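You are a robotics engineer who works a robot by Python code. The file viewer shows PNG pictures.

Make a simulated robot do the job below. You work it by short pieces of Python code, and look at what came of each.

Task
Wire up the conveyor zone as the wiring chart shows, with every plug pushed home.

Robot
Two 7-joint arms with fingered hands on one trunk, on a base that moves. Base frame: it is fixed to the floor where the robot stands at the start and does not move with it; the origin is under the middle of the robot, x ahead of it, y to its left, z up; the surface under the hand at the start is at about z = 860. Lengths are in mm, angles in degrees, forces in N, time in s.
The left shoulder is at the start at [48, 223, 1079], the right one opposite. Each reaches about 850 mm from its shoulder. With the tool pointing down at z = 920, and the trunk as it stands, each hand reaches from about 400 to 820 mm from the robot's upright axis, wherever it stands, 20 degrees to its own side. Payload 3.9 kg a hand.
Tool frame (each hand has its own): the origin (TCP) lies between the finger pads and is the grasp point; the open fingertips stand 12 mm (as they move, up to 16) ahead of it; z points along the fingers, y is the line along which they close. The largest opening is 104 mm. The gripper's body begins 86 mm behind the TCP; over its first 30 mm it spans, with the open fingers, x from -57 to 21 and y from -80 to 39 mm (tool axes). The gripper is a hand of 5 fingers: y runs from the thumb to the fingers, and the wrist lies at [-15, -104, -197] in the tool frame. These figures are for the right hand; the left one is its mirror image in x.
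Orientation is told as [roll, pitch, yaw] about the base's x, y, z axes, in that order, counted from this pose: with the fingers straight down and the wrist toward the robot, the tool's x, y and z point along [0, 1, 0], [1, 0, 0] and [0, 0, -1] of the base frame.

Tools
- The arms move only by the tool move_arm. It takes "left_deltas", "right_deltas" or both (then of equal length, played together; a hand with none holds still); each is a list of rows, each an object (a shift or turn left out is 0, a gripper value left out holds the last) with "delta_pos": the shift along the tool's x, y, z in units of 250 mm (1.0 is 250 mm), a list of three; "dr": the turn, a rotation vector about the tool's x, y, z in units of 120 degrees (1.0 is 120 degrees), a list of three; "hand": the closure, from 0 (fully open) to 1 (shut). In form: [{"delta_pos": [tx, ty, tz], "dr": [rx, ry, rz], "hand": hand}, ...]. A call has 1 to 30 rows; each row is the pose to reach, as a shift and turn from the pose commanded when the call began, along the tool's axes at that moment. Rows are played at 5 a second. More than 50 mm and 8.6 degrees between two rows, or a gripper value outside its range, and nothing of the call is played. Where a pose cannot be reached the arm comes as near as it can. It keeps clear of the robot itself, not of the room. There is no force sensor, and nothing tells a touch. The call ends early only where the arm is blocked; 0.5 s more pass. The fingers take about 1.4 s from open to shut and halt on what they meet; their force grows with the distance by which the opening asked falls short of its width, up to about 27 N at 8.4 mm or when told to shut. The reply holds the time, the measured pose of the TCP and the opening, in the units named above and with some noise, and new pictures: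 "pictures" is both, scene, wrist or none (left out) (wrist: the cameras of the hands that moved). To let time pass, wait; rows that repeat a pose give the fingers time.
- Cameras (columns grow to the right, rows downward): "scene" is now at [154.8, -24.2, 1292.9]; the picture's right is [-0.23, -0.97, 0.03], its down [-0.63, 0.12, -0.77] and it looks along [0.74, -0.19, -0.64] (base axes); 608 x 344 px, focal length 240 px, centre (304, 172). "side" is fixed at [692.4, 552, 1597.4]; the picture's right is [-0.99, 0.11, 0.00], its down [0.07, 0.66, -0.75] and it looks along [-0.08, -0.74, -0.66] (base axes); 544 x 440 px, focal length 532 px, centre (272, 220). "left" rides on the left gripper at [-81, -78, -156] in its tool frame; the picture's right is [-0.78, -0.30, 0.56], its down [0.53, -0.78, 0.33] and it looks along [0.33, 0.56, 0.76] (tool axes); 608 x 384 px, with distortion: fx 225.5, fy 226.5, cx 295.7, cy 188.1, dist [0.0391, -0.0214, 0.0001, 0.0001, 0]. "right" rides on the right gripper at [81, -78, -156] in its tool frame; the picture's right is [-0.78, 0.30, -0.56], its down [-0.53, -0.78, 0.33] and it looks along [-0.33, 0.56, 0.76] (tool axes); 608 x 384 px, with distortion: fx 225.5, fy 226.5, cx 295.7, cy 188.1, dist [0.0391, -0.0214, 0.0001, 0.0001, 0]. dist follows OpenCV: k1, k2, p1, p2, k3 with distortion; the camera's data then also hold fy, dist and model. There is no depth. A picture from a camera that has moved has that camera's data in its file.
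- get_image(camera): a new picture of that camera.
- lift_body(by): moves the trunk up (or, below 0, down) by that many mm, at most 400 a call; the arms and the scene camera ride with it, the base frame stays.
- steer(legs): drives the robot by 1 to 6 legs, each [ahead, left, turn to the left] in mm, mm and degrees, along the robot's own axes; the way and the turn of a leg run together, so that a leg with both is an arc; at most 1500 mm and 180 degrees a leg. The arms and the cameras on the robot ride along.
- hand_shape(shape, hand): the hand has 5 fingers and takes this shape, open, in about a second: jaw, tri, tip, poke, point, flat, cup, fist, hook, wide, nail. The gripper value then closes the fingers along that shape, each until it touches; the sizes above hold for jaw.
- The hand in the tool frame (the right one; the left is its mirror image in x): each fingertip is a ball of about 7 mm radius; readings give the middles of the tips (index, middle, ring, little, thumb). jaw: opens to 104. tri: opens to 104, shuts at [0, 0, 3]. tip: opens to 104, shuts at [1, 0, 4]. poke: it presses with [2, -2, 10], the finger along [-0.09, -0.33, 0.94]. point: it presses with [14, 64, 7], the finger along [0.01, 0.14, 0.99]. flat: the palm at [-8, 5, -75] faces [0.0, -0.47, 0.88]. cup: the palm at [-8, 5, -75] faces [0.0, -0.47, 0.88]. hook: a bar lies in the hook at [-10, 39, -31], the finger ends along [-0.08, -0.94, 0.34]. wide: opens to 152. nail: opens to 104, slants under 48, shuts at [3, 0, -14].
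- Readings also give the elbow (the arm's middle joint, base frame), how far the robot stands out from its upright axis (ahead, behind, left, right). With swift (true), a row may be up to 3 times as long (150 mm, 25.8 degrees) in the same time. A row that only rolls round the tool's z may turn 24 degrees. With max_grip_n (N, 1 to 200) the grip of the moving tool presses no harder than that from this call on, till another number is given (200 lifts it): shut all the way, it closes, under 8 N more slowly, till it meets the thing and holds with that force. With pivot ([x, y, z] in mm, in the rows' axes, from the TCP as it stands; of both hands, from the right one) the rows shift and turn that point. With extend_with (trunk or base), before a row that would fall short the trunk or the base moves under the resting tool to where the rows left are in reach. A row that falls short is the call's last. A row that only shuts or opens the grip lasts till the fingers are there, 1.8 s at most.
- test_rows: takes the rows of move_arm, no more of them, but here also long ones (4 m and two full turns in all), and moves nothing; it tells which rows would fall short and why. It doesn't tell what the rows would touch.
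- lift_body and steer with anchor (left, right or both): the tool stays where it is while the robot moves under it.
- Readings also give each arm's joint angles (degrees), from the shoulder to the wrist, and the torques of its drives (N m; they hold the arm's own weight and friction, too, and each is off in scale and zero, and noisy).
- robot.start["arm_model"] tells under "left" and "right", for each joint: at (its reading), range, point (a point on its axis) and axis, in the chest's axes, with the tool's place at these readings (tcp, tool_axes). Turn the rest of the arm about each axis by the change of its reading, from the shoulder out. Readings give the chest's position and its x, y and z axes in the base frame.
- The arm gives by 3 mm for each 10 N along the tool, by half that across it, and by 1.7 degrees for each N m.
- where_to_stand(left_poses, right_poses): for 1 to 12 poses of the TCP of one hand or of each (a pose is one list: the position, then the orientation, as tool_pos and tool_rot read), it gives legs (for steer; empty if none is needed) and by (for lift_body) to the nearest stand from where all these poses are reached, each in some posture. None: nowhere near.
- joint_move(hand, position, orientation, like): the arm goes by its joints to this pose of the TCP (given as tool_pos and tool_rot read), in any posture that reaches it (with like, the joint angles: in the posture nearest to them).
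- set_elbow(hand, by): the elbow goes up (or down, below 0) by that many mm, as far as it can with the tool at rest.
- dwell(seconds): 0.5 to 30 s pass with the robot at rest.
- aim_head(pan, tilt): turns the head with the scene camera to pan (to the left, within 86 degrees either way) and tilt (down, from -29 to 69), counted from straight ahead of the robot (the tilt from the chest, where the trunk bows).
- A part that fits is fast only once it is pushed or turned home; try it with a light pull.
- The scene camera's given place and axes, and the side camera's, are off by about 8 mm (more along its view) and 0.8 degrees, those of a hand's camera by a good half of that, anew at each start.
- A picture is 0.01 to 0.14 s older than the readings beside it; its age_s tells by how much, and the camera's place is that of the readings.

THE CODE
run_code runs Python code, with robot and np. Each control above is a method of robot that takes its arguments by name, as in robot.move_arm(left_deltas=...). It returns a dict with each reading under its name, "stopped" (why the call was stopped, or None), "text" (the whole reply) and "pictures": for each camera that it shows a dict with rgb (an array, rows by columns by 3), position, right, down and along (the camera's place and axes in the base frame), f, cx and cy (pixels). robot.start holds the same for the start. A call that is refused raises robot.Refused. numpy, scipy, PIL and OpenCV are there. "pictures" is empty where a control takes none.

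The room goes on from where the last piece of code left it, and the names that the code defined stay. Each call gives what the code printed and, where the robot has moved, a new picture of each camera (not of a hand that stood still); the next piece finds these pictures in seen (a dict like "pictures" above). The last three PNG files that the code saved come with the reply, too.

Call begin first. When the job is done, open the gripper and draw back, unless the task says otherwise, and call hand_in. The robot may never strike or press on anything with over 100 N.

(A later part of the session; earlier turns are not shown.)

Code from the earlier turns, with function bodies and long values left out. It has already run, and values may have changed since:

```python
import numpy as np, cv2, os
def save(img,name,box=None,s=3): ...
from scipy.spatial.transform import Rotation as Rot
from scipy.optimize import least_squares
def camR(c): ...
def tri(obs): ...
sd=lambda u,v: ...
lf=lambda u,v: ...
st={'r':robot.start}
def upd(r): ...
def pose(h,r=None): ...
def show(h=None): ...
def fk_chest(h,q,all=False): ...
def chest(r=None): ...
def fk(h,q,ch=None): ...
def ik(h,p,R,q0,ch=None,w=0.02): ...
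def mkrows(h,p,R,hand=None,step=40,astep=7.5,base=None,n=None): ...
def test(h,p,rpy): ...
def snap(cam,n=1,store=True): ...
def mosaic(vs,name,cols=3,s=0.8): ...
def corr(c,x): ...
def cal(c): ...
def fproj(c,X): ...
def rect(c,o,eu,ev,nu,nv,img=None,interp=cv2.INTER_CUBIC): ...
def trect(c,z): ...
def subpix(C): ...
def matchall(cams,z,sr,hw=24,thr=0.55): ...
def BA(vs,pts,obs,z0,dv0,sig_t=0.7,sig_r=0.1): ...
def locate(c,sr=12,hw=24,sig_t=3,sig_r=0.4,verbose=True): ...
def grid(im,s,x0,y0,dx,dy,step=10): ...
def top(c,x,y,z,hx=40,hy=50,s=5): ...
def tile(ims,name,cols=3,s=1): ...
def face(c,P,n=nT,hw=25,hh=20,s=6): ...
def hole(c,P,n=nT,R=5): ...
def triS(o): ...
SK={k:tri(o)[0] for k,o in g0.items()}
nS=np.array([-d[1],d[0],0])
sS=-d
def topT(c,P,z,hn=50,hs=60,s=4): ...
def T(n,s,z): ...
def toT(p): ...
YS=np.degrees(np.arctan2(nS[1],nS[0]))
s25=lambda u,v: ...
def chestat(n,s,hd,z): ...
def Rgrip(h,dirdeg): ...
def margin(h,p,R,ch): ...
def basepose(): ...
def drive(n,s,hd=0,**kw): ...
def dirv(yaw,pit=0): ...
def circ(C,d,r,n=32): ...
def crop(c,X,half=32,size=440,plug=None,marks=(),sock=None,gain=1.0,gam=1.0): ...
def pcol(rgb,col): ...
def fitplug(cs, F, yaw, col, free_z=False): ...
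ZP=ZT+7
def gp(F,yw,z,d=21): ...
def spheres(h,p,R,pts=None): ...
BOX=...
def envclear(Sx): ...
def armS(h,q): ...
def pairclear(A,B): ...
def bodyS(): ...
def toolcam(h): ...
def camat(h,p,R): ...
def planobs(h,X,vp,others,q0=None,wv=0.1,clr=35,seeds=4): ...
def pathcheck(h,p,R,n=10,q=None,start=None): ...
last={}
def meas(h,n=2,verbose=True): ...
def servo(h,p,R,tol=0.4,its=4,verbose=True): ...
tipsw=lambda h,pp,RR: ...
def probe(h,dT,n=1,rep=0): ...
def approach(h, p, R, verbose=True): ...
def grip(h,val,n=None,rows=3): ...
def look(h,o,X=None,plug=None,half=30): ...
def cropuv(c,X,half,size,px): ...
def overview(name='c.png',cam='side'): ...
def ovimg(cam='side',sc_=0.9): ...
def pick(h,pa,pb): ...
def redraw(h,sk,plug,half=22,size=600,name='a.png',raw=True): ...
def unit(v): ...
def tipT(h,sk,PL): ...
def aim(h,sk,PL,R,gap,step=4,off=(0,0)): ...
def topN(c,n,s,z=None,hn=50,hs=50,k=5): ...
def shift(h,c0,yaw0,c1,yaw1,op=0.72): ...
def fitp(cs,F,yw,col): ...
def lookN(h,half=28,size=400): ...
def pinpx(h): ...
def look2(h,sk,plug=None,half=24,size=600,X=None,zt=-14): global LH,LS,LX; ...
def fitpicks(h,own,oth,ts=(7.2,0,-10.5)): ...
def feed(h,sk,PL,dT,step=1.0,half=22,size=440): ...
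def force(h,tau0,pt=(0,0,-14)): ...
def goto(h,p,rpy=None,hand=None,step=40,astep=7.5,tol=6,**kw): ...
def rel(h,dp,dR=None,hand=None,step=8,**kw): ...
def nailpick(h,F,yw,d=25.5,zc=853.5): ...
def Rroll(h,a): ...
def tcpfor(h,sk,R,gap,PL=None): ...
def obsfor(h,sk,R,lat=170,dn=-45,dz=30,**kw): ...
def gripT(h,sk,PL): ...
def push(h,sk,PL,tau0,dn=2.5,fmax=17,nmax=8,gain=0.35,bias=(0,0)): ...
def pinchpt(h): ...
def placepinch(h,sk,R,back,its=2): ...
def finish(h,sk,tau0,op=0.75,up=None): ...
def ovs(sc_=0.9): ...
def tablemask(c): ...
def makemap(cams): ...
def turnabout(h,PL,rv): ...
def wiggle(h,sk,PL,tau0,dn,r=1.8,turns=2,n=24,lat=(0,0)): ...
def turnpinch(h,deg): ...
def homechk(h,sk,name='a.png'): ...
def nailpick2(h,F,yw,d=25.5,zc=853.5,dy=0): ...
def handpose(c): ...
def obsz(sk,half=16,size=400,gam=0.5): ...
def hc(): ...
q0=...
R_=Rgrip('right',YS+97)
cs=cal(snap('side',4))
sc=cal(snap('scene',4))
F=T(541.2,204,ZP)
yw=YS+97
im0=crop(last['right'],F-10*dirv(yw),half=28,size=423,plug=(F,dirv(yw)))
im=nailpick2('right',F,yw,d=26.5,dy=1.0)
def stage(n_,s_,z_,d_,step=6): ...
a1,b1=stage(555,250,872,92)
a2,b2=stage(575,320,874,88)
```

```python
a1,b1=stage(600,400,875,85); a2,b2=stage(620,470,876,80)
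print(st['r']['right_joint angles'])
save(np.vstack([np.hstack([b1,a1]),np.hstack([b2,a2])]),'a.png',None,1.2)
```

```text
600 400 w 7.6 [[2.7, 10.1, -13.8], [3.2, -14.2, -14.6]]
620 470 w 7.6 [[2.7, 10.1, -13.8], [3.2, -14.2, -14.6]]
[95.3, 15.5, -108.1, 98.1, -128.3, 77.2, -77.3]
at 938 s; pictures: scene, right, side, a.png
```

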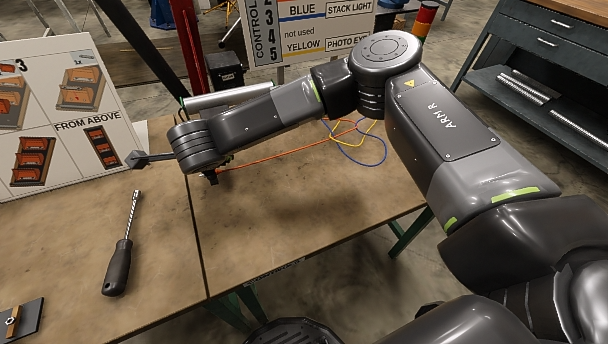

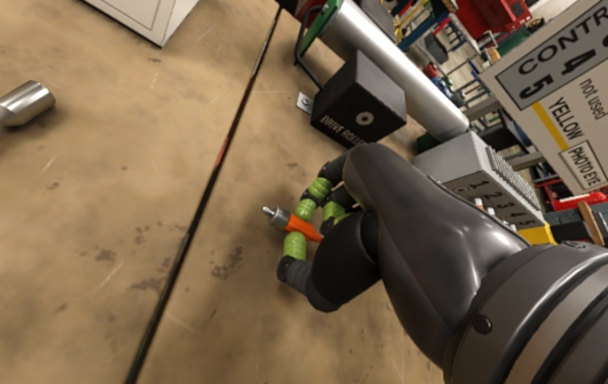

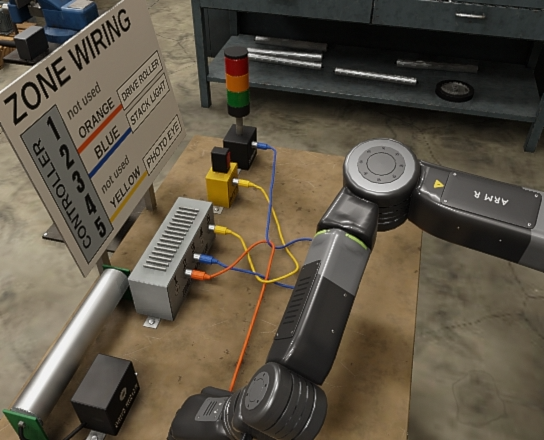

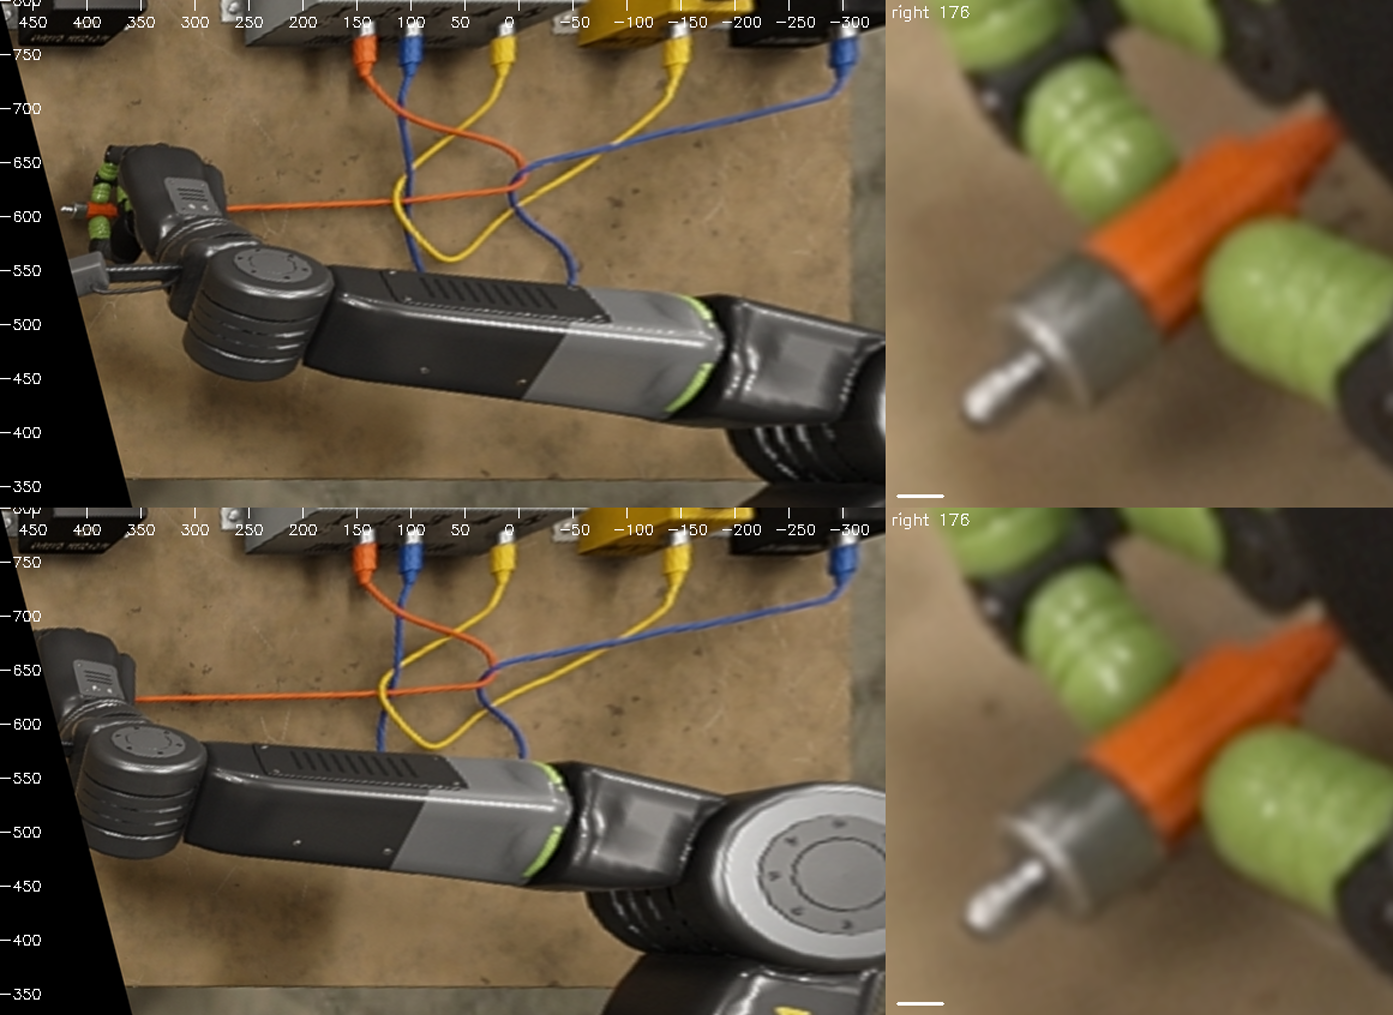

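```python
a1,b1=stage(628,502,877,80); a2,b2=stage(640,440,885,55)
save(np.vstack([np.hstack([b1,a1]),np.hstack([b2,a2])]),'a.png',None,1.0)
r=upd(robot.aim_head(pan=60,tilt=35)); save(r['pictures']['scene']['rgb'],'b.png',None,2)
print({k:st['r'][k] for k in st['r'] if 'elbow' in k or 'stand' in k or 'out' in k}); print(toT(np.array(st['r']['left_elbow'])))
```

```text
628 502 w 7.6 [[2.7, 10.1, -13.8], [3.2, -14.2, -14.6]]
640 440 w 7.6 [[2.7, 10.1, -13.8], [1.7, -15.0, -15.1]]
{'left_elbow': [582.9, 855.8, 1237.2], 'right_elbow': [502.4, 36.4, 1162.7], 'stands out': [581.0, 381.0, 587.0, 339.0]}
[ 247.89 1005.34 1237.2 ]
at 945 s; pictures: scene, right, side, a.png, b.png
```

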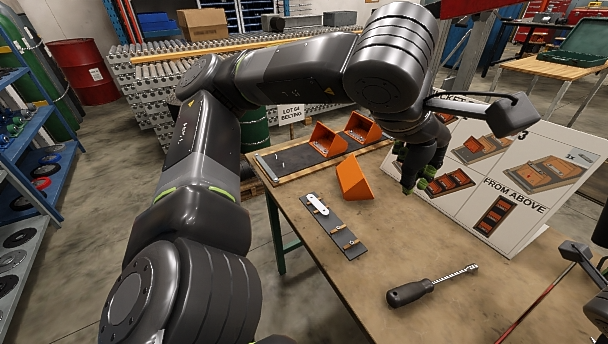

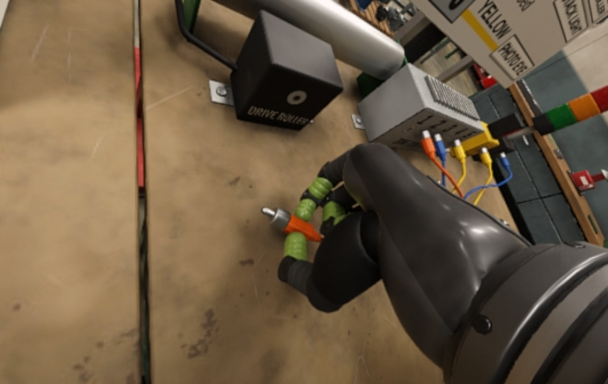

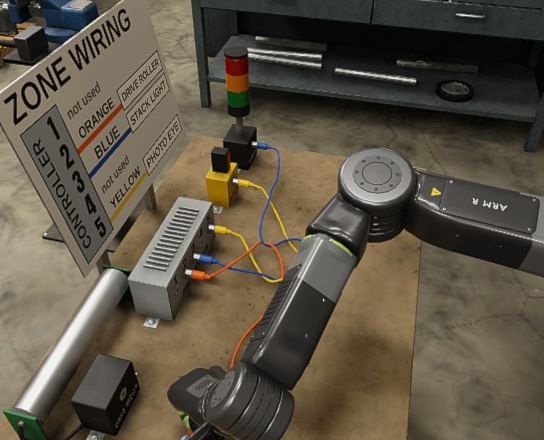

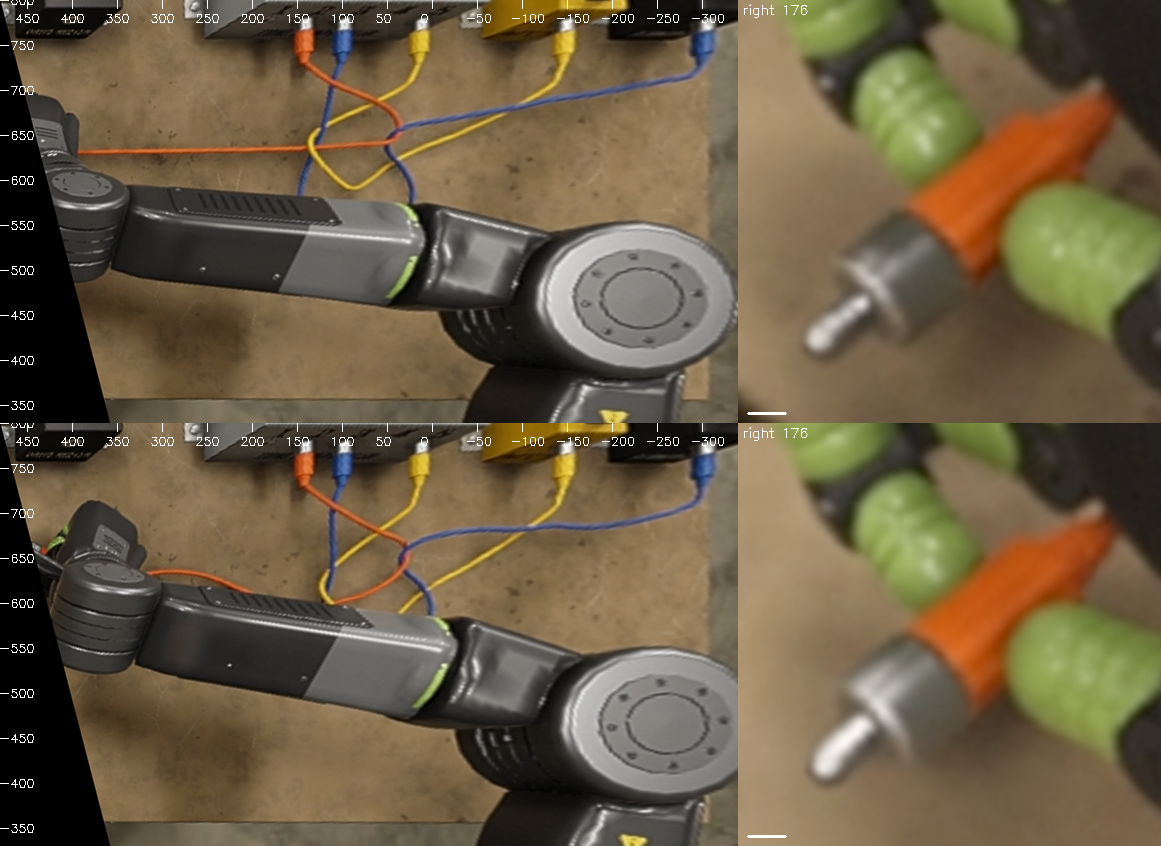

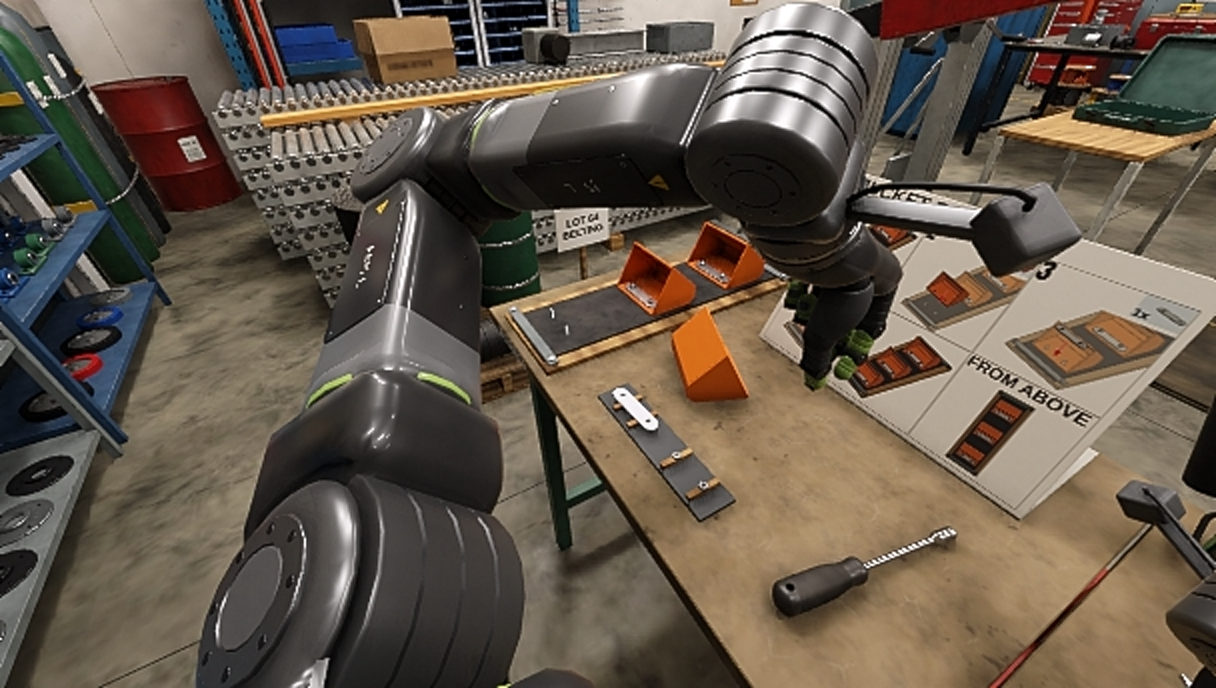

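```python
upd(robot.aim_head(pan=-25,tilt=48))
p0=pose('right')[0]
drive(97,760,anchor='right'); print(toT(pose('right')[0]), st['r']['right_width'])
drive(110,760,anchor='right'); print(toT(pose('right')[0]), st['r']['right_width'],st['r']['right_joint angles'],st['r']['left_joint angles'],toT(pose('left')[0]))
pp,RR=meas('right',2); tile([crop(last['right'],pp+RR@np.array([10,0,-14]),half=28,size=423,gam=0.75),crop(last['right'],SK['dr'],half=28,size=423,gam=0.5,sock=SK['dr'])],'a.png',2)
```

```text
base [ 98.25 759.43   0.  ] -0.0920250140152703
[640.17 437.38 885.6 ] 7.6
base [112.32 762.63   0.  ] -0.2920250140152696
[639.17 436.9  886.8 ] 7.6 [97.8, 53.9, -111.8, 102.9, -130.0, 71.9, -83.9] [126.9, 69.5, -90.7, 135.5, -95.3, 94.4, -105.8] [ 468.66 1019.09 1120.8 ]
locate right 48 med 0.38 rot [-0.14  0.05 -0.11] t [-1.15  0.05 -0.04]
at 955 s; pictures: scene, left, side, a.png
```

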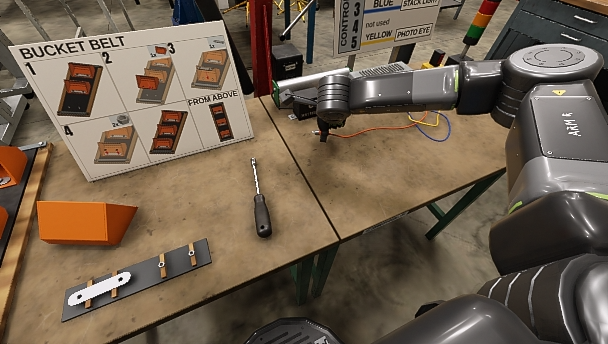

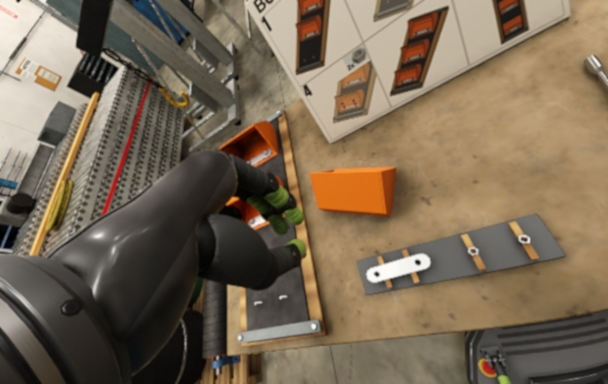

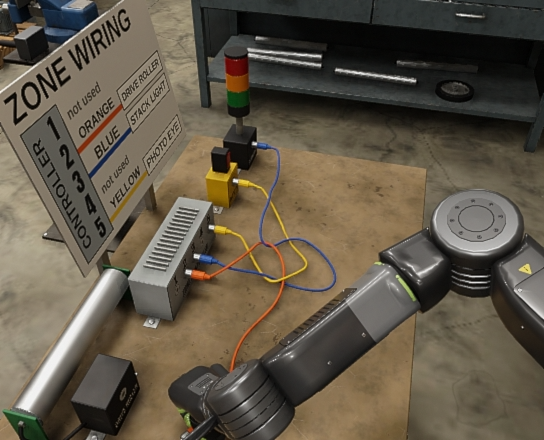

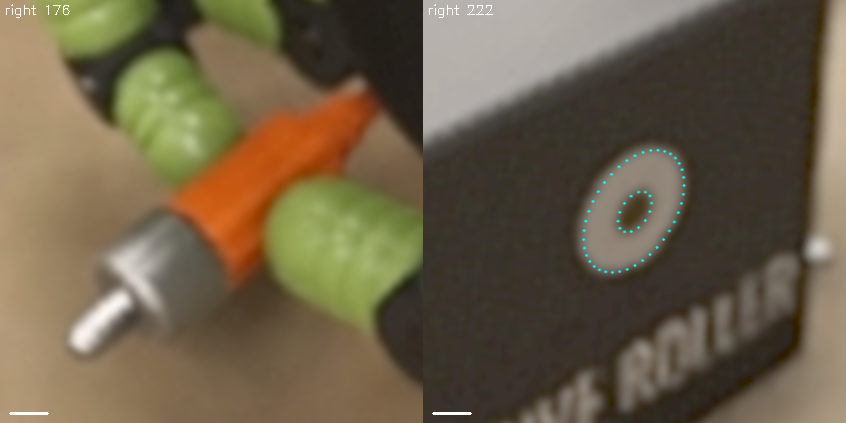

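```python
h,o,sk='right','left','dr'
print(BOX)
for a in (0,10):
    Rk=Rroll(h,a)
    for g,yaw in ((25,0),(-12,0),(-12,-6)):
        Rt=Rot.from_euler('z',yaw,degrees=True).as_matrix()@Rk
        q,e=ik(h,tcpfor(h,sk,Rt,g),Rt,st['r']['right_joint angles']); print(a,g,yaw,q.round(0),round(e,1),envclear(armS(h,q)).round(0)[:16])
Rk=Rroll(h,6)
po,Ro,qo=obsfor(h,sk,Rk,clr=32,seeds=5,q0=[66,-3,-74,58,-54,49,-60],dz=45)
```

```text
[(354, 900, -307, 1400, 0, 882), (757, 825, 38, 253, 860, 952), (757, 815, 385, 465, 860, 935), (757, 805, -117, -52, 860, 945), (760, 795, -97, -70, 940, 992), (757, 822, -266, -194, 860, 935), (765, 810, -255, -207, 930, 1130), (866, 885, -128, 295, 860, 1290), (830, 890, 220, 500, 860, 930), (720, 900, 570, 950, 860, 1150)]
0 25 0 [  93.   31. -105.   65. -114.   97.  -56.] 0.0 [  4.  16.  20.  39.  41.  56.  53.  36.   2.  35.  52.   7.  65. 123. 182. 216.]
0 -12 0 [  91.   24. -104.   49. -115.   94.  -64.] 0.0 [  4.   1.   5.  18.  12.  30.  45.  25. -14.  35.  52.  -9.  35.  91. 149. 207.]
0 -12 -6 [  90.   20. -103.   42. -114.   97.  -62.] 0.0 [  4.   3.   2.  19.  10.  29.  40.  20. -19.  40.  53. -14.  22.  77. 135. 194.]
10 25 0 [  93.   35. -103.   65. -108.   93.  -59.] 0.0 [  4.  11.  24.  35.  44.  57.  74.  59.  29.  62.  77.  34.  87. 143. 201. 221.]
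10 -12 0 [  91.   27. -100.   49. -109.   91.  -67.] 0.0 [  4.   1.   5.  17.  17.  31.  67.  52.  19.  62.  77.  24.  59. 110. 166. 214.]
10 -12 -6 [  91.   25.  -99.   45. -108.   93.  -64.] 0.0 [  4.   3.   2.  19.  15.  31.  62.  46.  14.  67.  78.  19.  50. 100. 155. 211.]
insert q [  93.   34. -104.   67. -110.   95.  -57.] 0.0 env [ 4. 13. 22. 37. 48. 60. 67. 52. 20. 51. 67. 25.]
insert q [  91.   26. -102.   50. -111.   93.  -65.] 0.0 env [ 4.  3.  7. 19. 16. 32. 58. 41.  6. 51. 67. 10.]
insert q [  98.   32. -102.   62. -108.   99.  -62.] 0.0 env [42. 44. 51. 75. 81. 96. 62. 46. 14. 51. 67. 19.]
obs q [ 64.  -6. -76.  61. -55.  34. -55.] tcpT [574. 449. 979.] rpy [ 144.   62. -144.] camT [663. 619. 963.] dist 217.0 px [503.  71.] env 32.0 arm 42.0 cost 17.6
at 955 s; pictures: none, as the robot has not moved
```

```python
Rk=Rroll(h,10)
pathcheck(h,tcpfor(h,sk,Rk,40),Rk)
goto(h,tcpfor(h,sk,Rk,40),Rk,step=6,astep=4)
goto(h,tcpfor(h,sk,Rk,22),Rk,step=6,astep=4); print(np.array(st['r']['right_fingertips'])[[0,4]].tolist(), st['r']['right_joint angles'])
po,Ro,qo=obsfor(h,sk,Rk,clr=32,seeds=4,q0=qo,dz=45)
pv=po+[0,0,40]+60*sS-30*nS
q=pathcheck(o,pv,Ro); pathcheck(o,po,Ro,q=q,start=(pv,Ro))
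```

```text
path ikerr 0.0 env [-7. -5. -4. -3. -2. -1.  0.  2.  3.  4.] arm [316. 316. 316. 316. 316. 316. 316. 316. 316. 316.] q [  94.   37. -104.   70. -107.   93.  -57.]
[[3.3, 9.9, -13.3], [1.7, -13.4, -15.2]] [93.2, 34.5, -102.2, 64.4, -107.5, 93.1, -59.4]
insert q [  93.   36. -102.   67. -108.   93.  -58.] 0.0 env [ 4. 11. 24. 35. 49. 61. 75. 61. 32. 62. 77. 36.]
insert q [  92.   28. -102.   50. -107.   91.  -66.] 0.0 env [ 4.  3.  7. 19. 18. 32. 67. 52. 20. 62. 77. 24.]
insert q [  98.   34. -101.   63. -106.   98.  -63.] 0.0 env [42. 43. 53. 74. 83. 96. 71. 56. 27. 62. 77. 32.]
obs q [ 64.  -6. -77.  61. -56.  33. -54.] tcpT [575. 445. 979.] rpy [ 144.   62. -144.] camT [663. 616. 964.] dist 214.0 px [503.  71.] env 32.0 arm 42.0 cost 16.9
path ikerr 0.0 env [194. 182. 171. 157. 117.  79.  53.  47.  50.  62.] arm [316. 316. 316. 299. 253. 209. 166. 126.  93.  68.] q [ 71.   9. -85.  84. -55.  24. -42.]
path ikerr 0.0 env [59. 56. 53. 50. 47. 44. 41. 38. 35. 32.] arm [67. 65. 64. 64. 64. 63. 60. 57. 53. 49.] q [ 65.  -6. -79.  61. -52.  32. -55.]
at 959 s; pictures: scene, right, side
```

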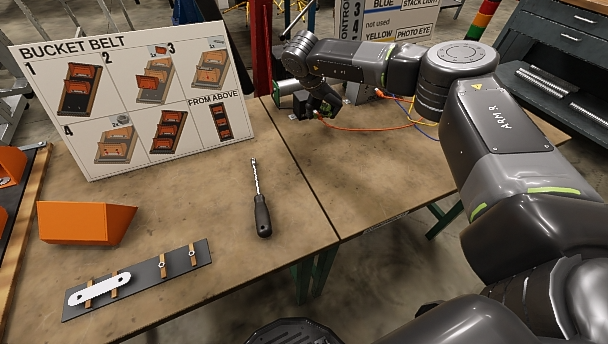

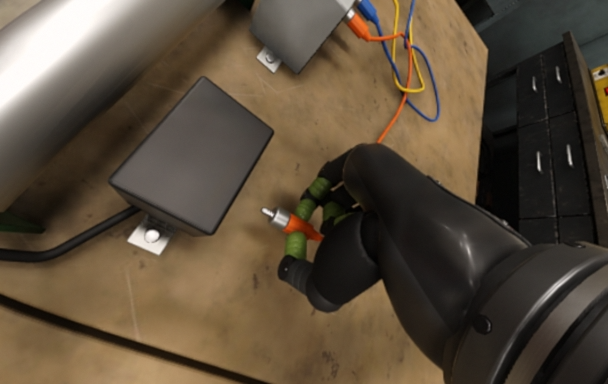

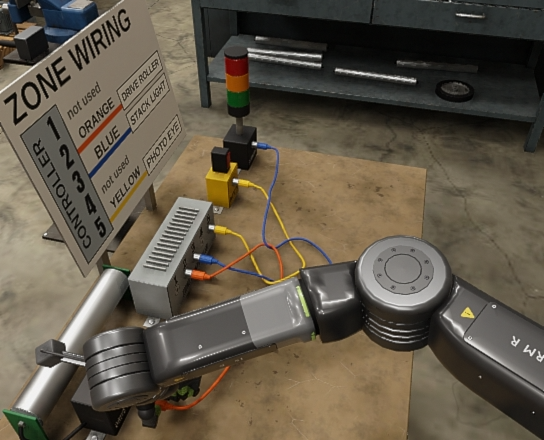

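```python
BOX.append((500,700,900,1130,860,975)); BOX.append((354,900,1130,1400,860,990)); BOX.append((420,700,640,720,860,895))
q=pathcheck(o,pv,Ro); pathcheck(o,po,Ro,q=q,start=(pv,Ro))
p0_,R0_=pose(o); qq=np.array(st['r']['left_joint angles']); rv=Rot.from_matrix(R0_.T@Ro).as_rotvec(); mn=1e9
for t_ in np.linspace(0,1,11)[1:]:
    qq,e=ik(o,p0_+(pv-p0_)*t_,R0_@Rot.from_rotvec(rv*t_).as_matrix(),qq); mn=min(mn,envclear(armS(o,qq)).min())
if mn>30:
    goto(o,pv,Ro,step=30,astep=7); print(st['r']['left_joint angles'], envclear(armS(o,st['r']['left_joint angles'])).min())
    pathcheck(o,po,Ro); goto(o,po,Ro,step=12)
    tile(look2(h,sk),'a.png',2)
```

```text
path ikerr 0.0 env [125. 113.  97.  93.  92.  79.  53.  47.  50.  23.] arm [316. 316. 316. 299. 253. 209. 166. 126.  93.  68.] q [ 71.   9. -85.  84. -55.  24. -42.]
path ikerr 0.0 env [20. 17. 16. 15. 16. 17. 15. 14. 14. 16.] arm [67. 65. 64. 64. 64. 63. 60. 57. 53. 49.] q [ 65.  -6. -79.  61. -52.  32. -55.]
at 959 s; pictures: none, as the robot has not moved
```

```python
sc=cal(snap('scene',2)); lc=cal(snap('left',2))
save(sc['rgb'][170:270,10:170],'a.png',None,5); save(lc['rgb'][140:240,280:440],'b.png',None,5)
S_=armS(o,qo); ec=envclear(S_); 
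for s_,e_ in zip(S_,ec): print(toT(s_[:3]).round(0),s_[3],round(e_))
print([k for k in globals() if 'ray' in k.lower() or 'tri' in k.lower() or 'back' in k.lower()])
```

```text
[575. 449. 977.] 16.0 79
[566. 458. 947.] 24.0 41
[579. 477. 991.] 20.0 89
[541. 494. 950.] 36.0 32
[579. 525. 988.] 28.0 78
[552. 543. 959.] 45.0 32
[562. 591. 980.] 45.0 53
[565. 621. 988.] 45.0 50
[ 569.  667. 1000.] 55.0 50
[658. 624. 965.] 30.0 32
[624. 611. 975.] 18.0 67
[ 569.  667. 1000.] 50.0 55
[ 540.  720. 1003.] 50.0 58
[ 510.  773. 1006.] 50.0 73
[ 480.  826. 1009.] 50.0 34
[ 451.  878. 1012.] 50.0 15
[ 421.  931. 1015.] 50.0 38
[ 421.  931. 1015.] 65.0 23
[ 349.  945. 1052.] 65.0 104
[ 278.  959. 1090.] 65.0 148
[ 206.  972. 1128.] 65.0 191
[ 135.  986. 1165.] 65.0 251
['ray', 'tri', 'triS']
at 959 s; pictures: a.png, b.png
```

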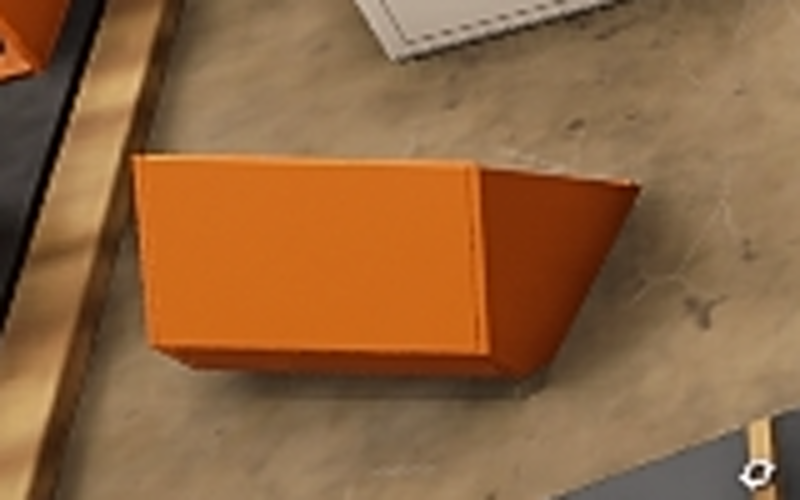

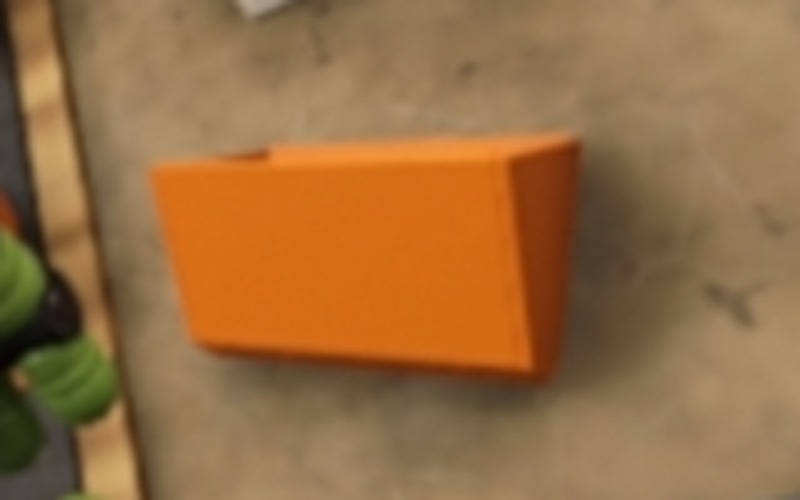

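```python
A=[(135,157),(480,165),(488,352),(152,345),(640,185),(540,375)]; B=[(152,168),(508,160),(532,370),(195,342),(582,140),(550,380)]
P_=[]
for a,b in zip(A,B):
    ua=np.array([10+(a[0]+.5)/5-.5,170+(a[1]+.5)/5-.5]); ub=np.array([280+(b[0]+.5)/5-.5,140+(b[1]+.5)/5-.5])
    s=least_squares(lambda X:np.r_[fproj(sc,X)-ua,fproj(lc,X)-ub].ravel(),T(600,1000,900)); P_.append(toT(s.x)); print(toT(s.x).round(0),np.abs(s.fun).max().round(1))
```

```text
[ 627. 1065.  953.] 0.1
[575. 951. 950.] 0.3
[527. 974. 899.] 0.1
[ 580. 1087.  901.] 0.2
[613. 933. 866.] 0.0
[534. 974. 863.] 0.2
at 959 s; pictures: none, as the robot has not moved
```

```python
BOX[-3]=(525,670,930,1090,860,956)
q=pathcheck(o,pv,Ro); pathcheck(o,po,Ro,q=q,start=(pv,Ro))
goto(o,pv,Ro,step=30,astep=7); print(st['r']['left_joint angles'], envclear(armS(o,st['r']['left_joint angles'])).min())
pathcheck(o,po,Ro); goto(o,po,Ro,step=12); print(envclear(armS(o,st['r']['left_joint angles'])).round(0))
tile(look2(h,sk),'a.png',2)
```

```text
path ikerr 0.0 env [149. 133. 122. 120. 117.  79.  53.  47.  50.  55.] arm [316. 316. 316. 299. 253. 209. 166. 126.  93.  68.] q [ 71.   9. -85.  84. -55.  24. -42.]
path ikerr 0.0 env [53. 53. 53. 50. 47. 44. 41. 38. 35. 32.] arm [67. 65. 64. 64. 64. 63. 60. 57. 53. 49.] q [ 65.  -6. -79.  61. -52.  32. -55.]
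[71.0, 9.0, -84.1, 84.3, -55.8, 24.0, -41.0] 56.14270620610955
path ikerr 0.0 env [54. 54. 53. 50. 47. 44. 41. 38. 35. 32.] arm [64. 63. 62. 62. 62. 61. 58. 55. 52. 48.] q [ 65.  -6. -78.  61. -53.  32. -55.]
[ 81.  43.  91.  34.  80.  34.  54.  52.  52.  31.  69.  57.  62.  79.  74.  56.  70.  55. 114. 148. 191. 251.]
locate right 167 med 0.27 rot [-0.11  0.13 -0.15] t [-0.76  0.25 -0.41]
locate left 131 med 0.24 rot [-0.16 -0.02  0.07] t [-0.15  1.3  -1.99]
tcp-socket T [-59.21   2.28 -13.67] rpy [  -0.11   10.15 -110.45] cmd-true [ 1.71  0.16 -0.12]
at 967 s; pictures: scene, left, side, a.png
```

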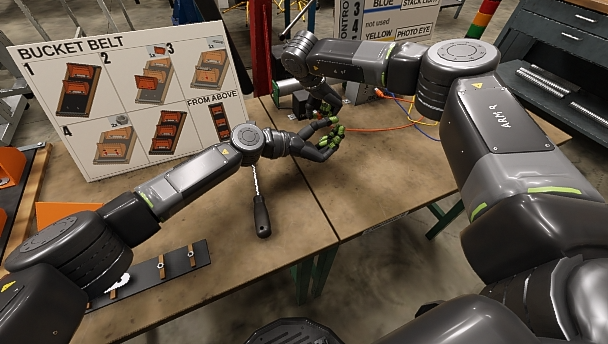

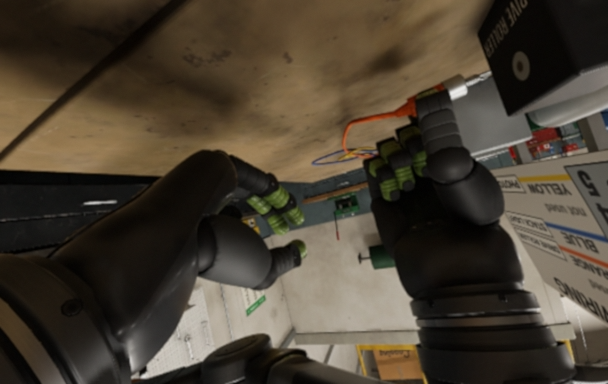

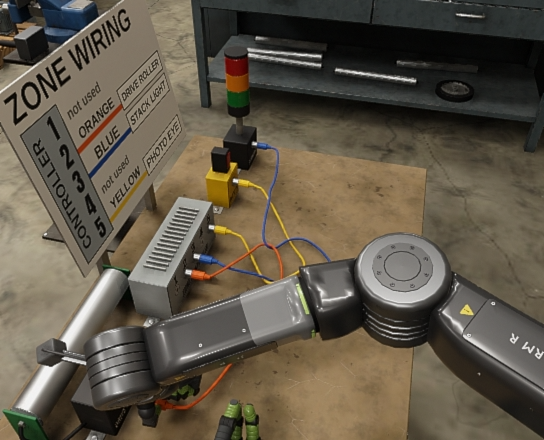

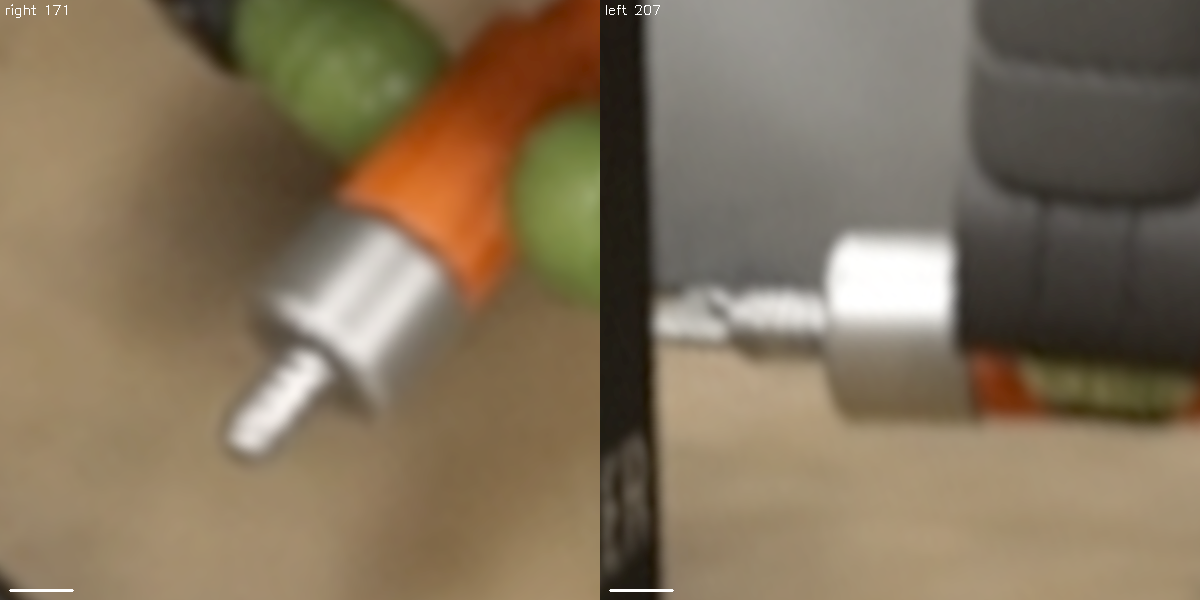

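```python
PL=fitpicks(h,[(252,433),(316,359),(404,254)],[(160,324),(251,326),(386,327)]); print(tipT(h,sk,PL))
pp,RR=handpose(last[h]); ims=[crop(last[k],LX,half=LH,size=LS,plug=(pp+RR@PL[0],RR@PL[1]),gam=0.7) for k in (h,o)]
tile(ims,'a.png',2); save(crop(last[o],SK[sk],half=20,size=400,gam=0.6,sock=SK[sk]),'b.png',None,1)
```

```text
F [ 26.74  -3.86 -12.13] d [ 1.   -0.04  0.08] res 1.29 dirT [ 1.    0.05 -0.07]
[-22.98   4.45  -1.76]
at 967 s; pictures: a.png, b.png
```

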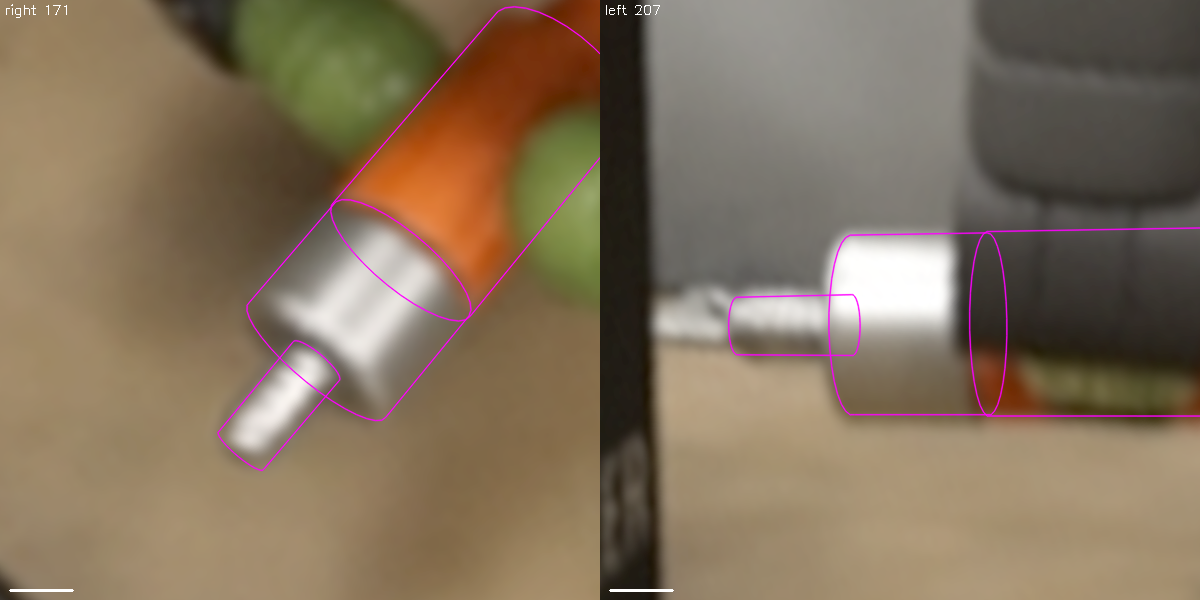

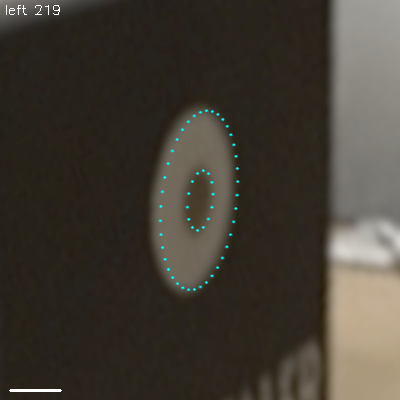

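```python
turnabout(h,PL,np.array([0,0,-3.0])-3.3*sS)
ims=feed(h,sk,PL,(11,-4.4,1.8),step=3)
t=tipT(h,sk,PL); ims+=feed(h,sk,PL,tuple(np.round((-3.5-t[0],-t[1]*0.8,(0.2-t[2])*0.8),2).tolist()),step=2)
tau0=np.array(st['r'][h+'_joint torques']); pp,RR=handpose(last[h])
ims+=[crop(last[o],SK[sk]-nS*5,half=16,size=440,gam=0.6,sock=SK[sk],plug=(pp+RR@PL[0],RR@PL[1])),crop(last[o],SK[sk]-nS*5,half=16,size=440,gam=0.6)]
tile(ims,'a.png',2)
```

```text
(11, -4.4, 1.8) tip-socket [-11.67   0.92   0.58] cmd-true [ 1.38 -0.61 -0.61] w 7.7 rpy [   3.33    9.96 -112.77]
(8.17, -0.74, -0.3) tip-socket [-3.84  0.2   0.  ] cmd-true [ 1.72 -0.62 -0.34] w 7.7 rpy [   3.34    9.94 -112.77]
at 972 s; pictures: scene, right, side, a.png
```

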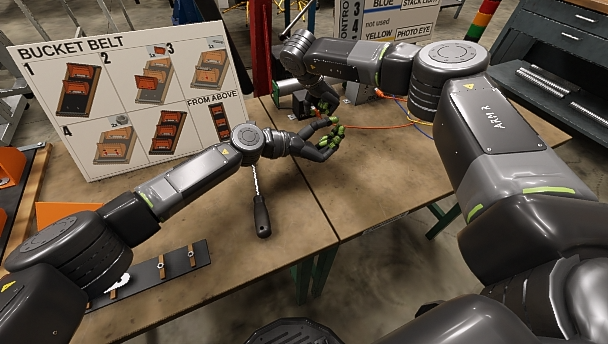

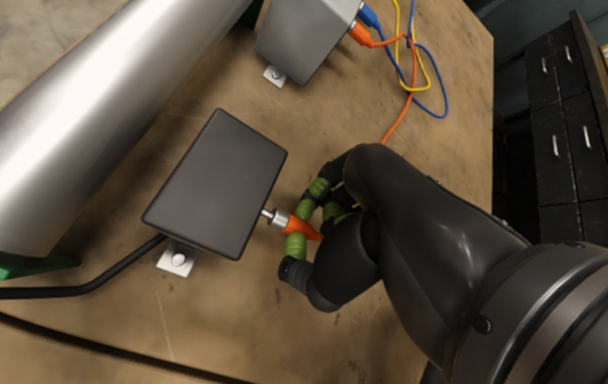

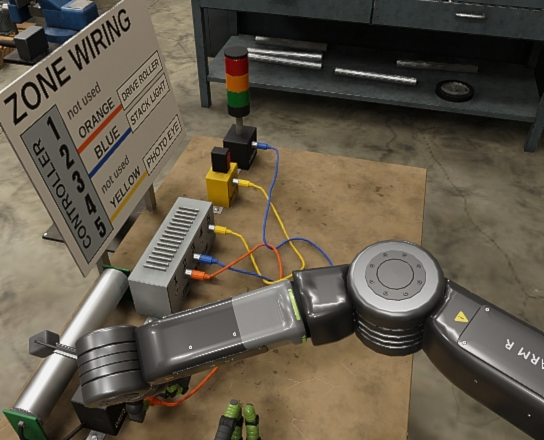

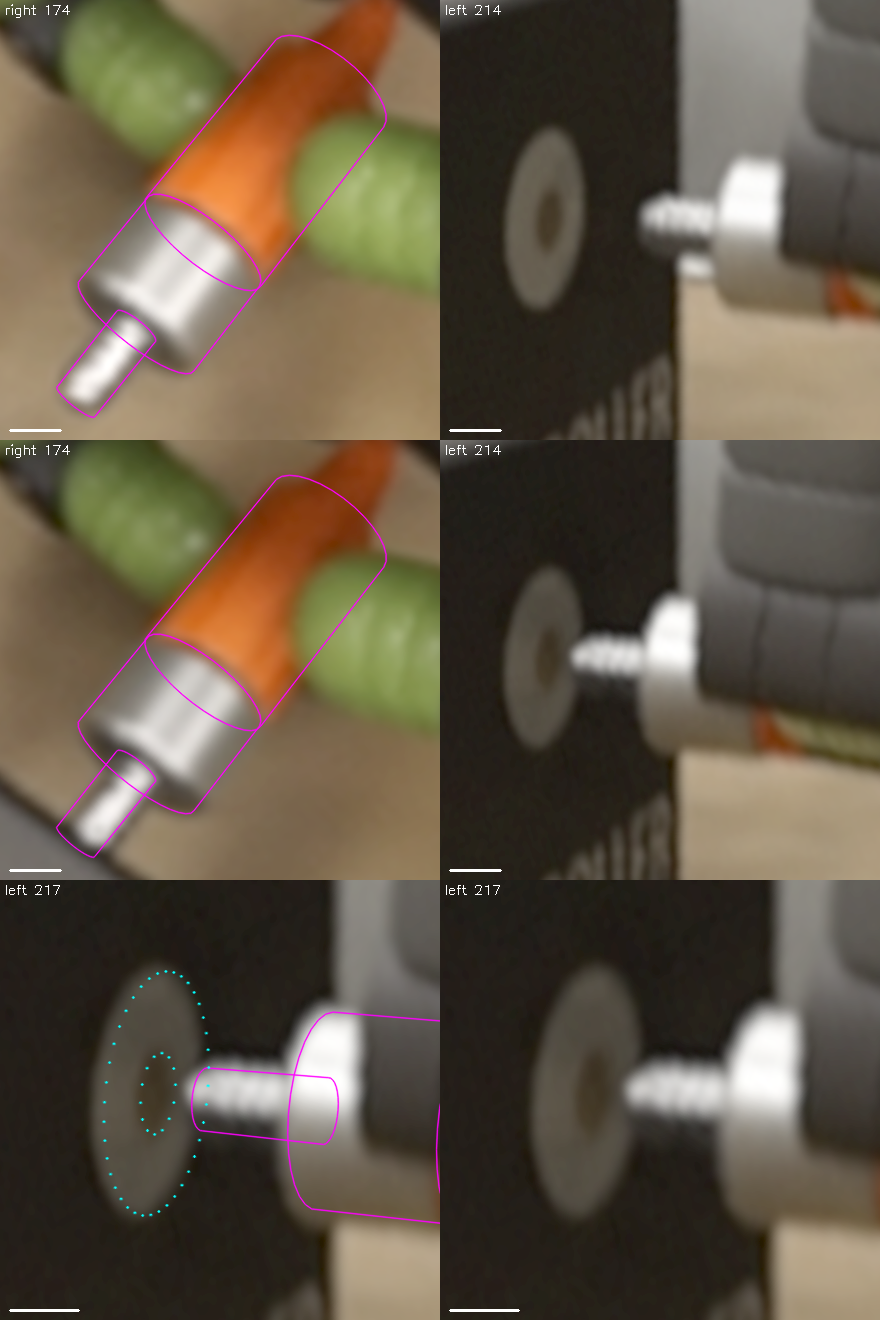

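```python
ims=[]
for d in ((3.0,-0.8,0.1),(2.5,0,0),(2.0,0,0)):
    a=feed(h,sk,PL,d,size=400); f_=force(h,tau0); print('   F',f_,np.array(st['r'][h+'_fingertips'])[[0,4]].tolist()); ims+=[a[0],obsz(sk,gam=0.6)]
    if f_[0]>4: break
tile(ims,'a.png',2)
```

```text
(3.0, -0.8, 0.1) tip-socket [-0.47 -0.05  0.5 ] cmd-true [ 1.34 -1.17 -0.73] w 7.7 rpy [   3.36    9.95 -112.76]
   F [ 0.17 -0.13 -0.16] [[3.0, 10.1, -13.7], [1.5, -13.9, -14.8]]
(2.5, 0, 0) tip-socket [ 1.23 -0.28  0.4 ] cmd-true [ 2.14 -0.99 -0.61] w 7.7 rpy [   3.37    9.96 -112.83]
   F [ 2.94  1.1  -0.02] [[3.0, 10.1, -13.7], [1.5, -13.9, -14.8]]
(2.0, 0, 0) tip-socket [ 2.57 -0.87  0.2 ] cmd-true [ 2.8  -0.41 -0.39] w 7.7 rpy [   3.4     9.97 -112.82]
   F [ 5.34  0.79 -1.21] [[3.0, 10.1, -13.7], [0.4, -13.6, -15.3]]
at 976 s; pictures: scene, right, side, a.png
```

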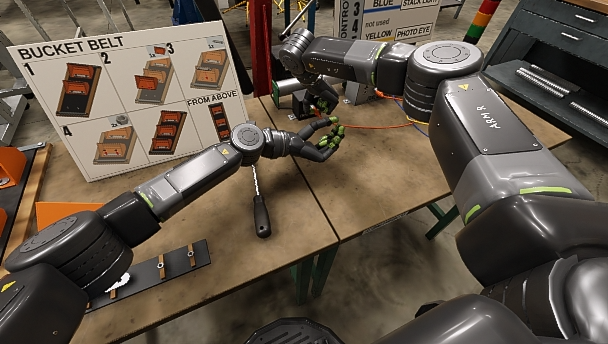

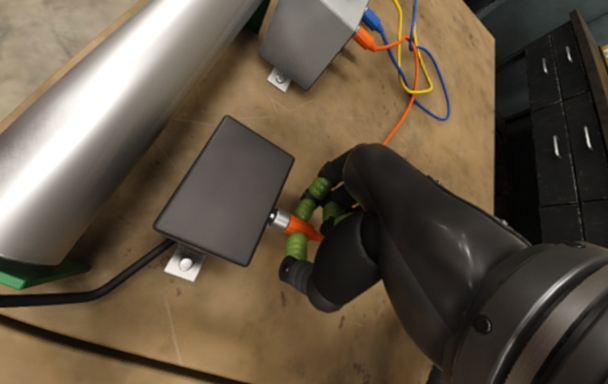

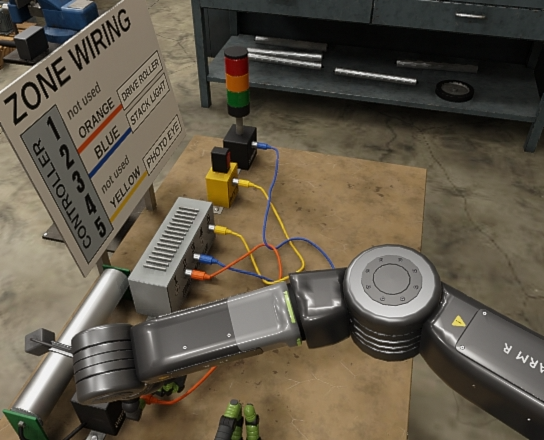

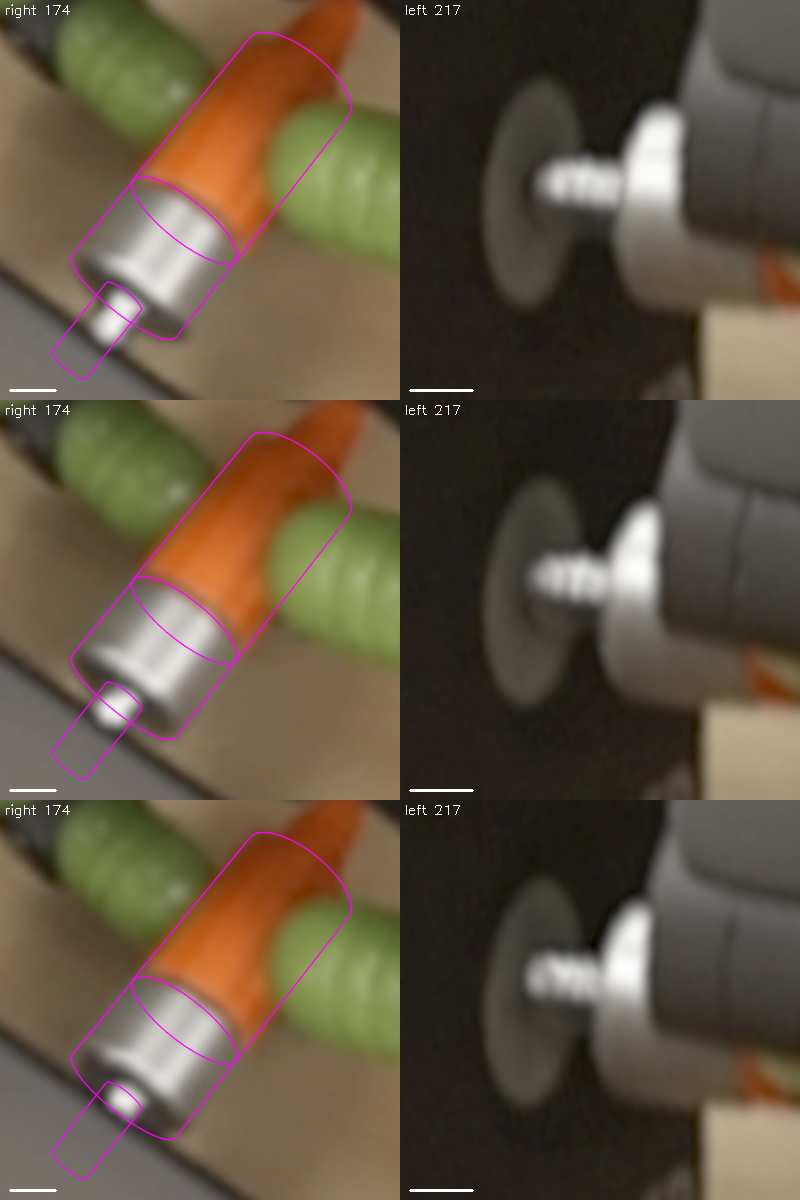

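```python
turnpinch(h,3); grip(h,1,13,2); print(force(h,tau0))
a=wiggle(h,sk,PL,tau0,1.5,r=1.5); ims=[a[0],obsz(sk,gam=0.6)]
grip(h,1,18,2)
a=wiggle(h,sk,PL,tau0,2.2,r=1.5); ims+=[a[0],obsz(sk,gam=0.6)]
a=wiggle(h,sk,PL,tau0,2.0,r=1.5); ims+=[a[0],obsz(sk,gam=0.6)]
tile(ims,'a.png',2)
```

```text
right width 6.7 [[2.4, 11.3, -12.7], [-8.6, -2.8, -58.9], [1.0, -12.7, -14.7]]
[ 4.6   0.36 -1.2 ]
(0, 0, 0) tip-socket [ 4.29 -1.3   0.18] cmd-true [ 2.66 -1.67 -0.62] w 6.8 rpy [   2.94   10.37 -115.69]
    F [ 6.36 -0.38 -1.45] [[3.4, 9.7, -13.3], [2.4, -13.9, -14.9]]
right width 6.7 [[2.9, 9.2, -13.3], [-8.6, -2.8, -58.9], [2.4, -13.9, -14.9]]
(0, 0, 0) tip-socket [ 5.67 -1.53  0.26] cmd-true [ 3.48 -1.44 -0.7 ] w 6.7 rpy [   2.94   10.36 -115.67]
    F [ 9.28 -0.65 -1.84] [[2.9, 9.2, -13.3], [2.4, -13.9, -14.9]]
(0, 0, 0) tip-socket [ 6.94 -2.4   0.3 ] cmd-true [ 4.23 -0.62 -0.78] w 6.4 rpy [   2.87   10.34 -115.79]
    F [15.26 -0.27 -2.8 ] [[3.7, 9.2, -13.0], [2.4, -13.9, -14.9]]
at 996 s; pictures: scene, right, side, a.png
```

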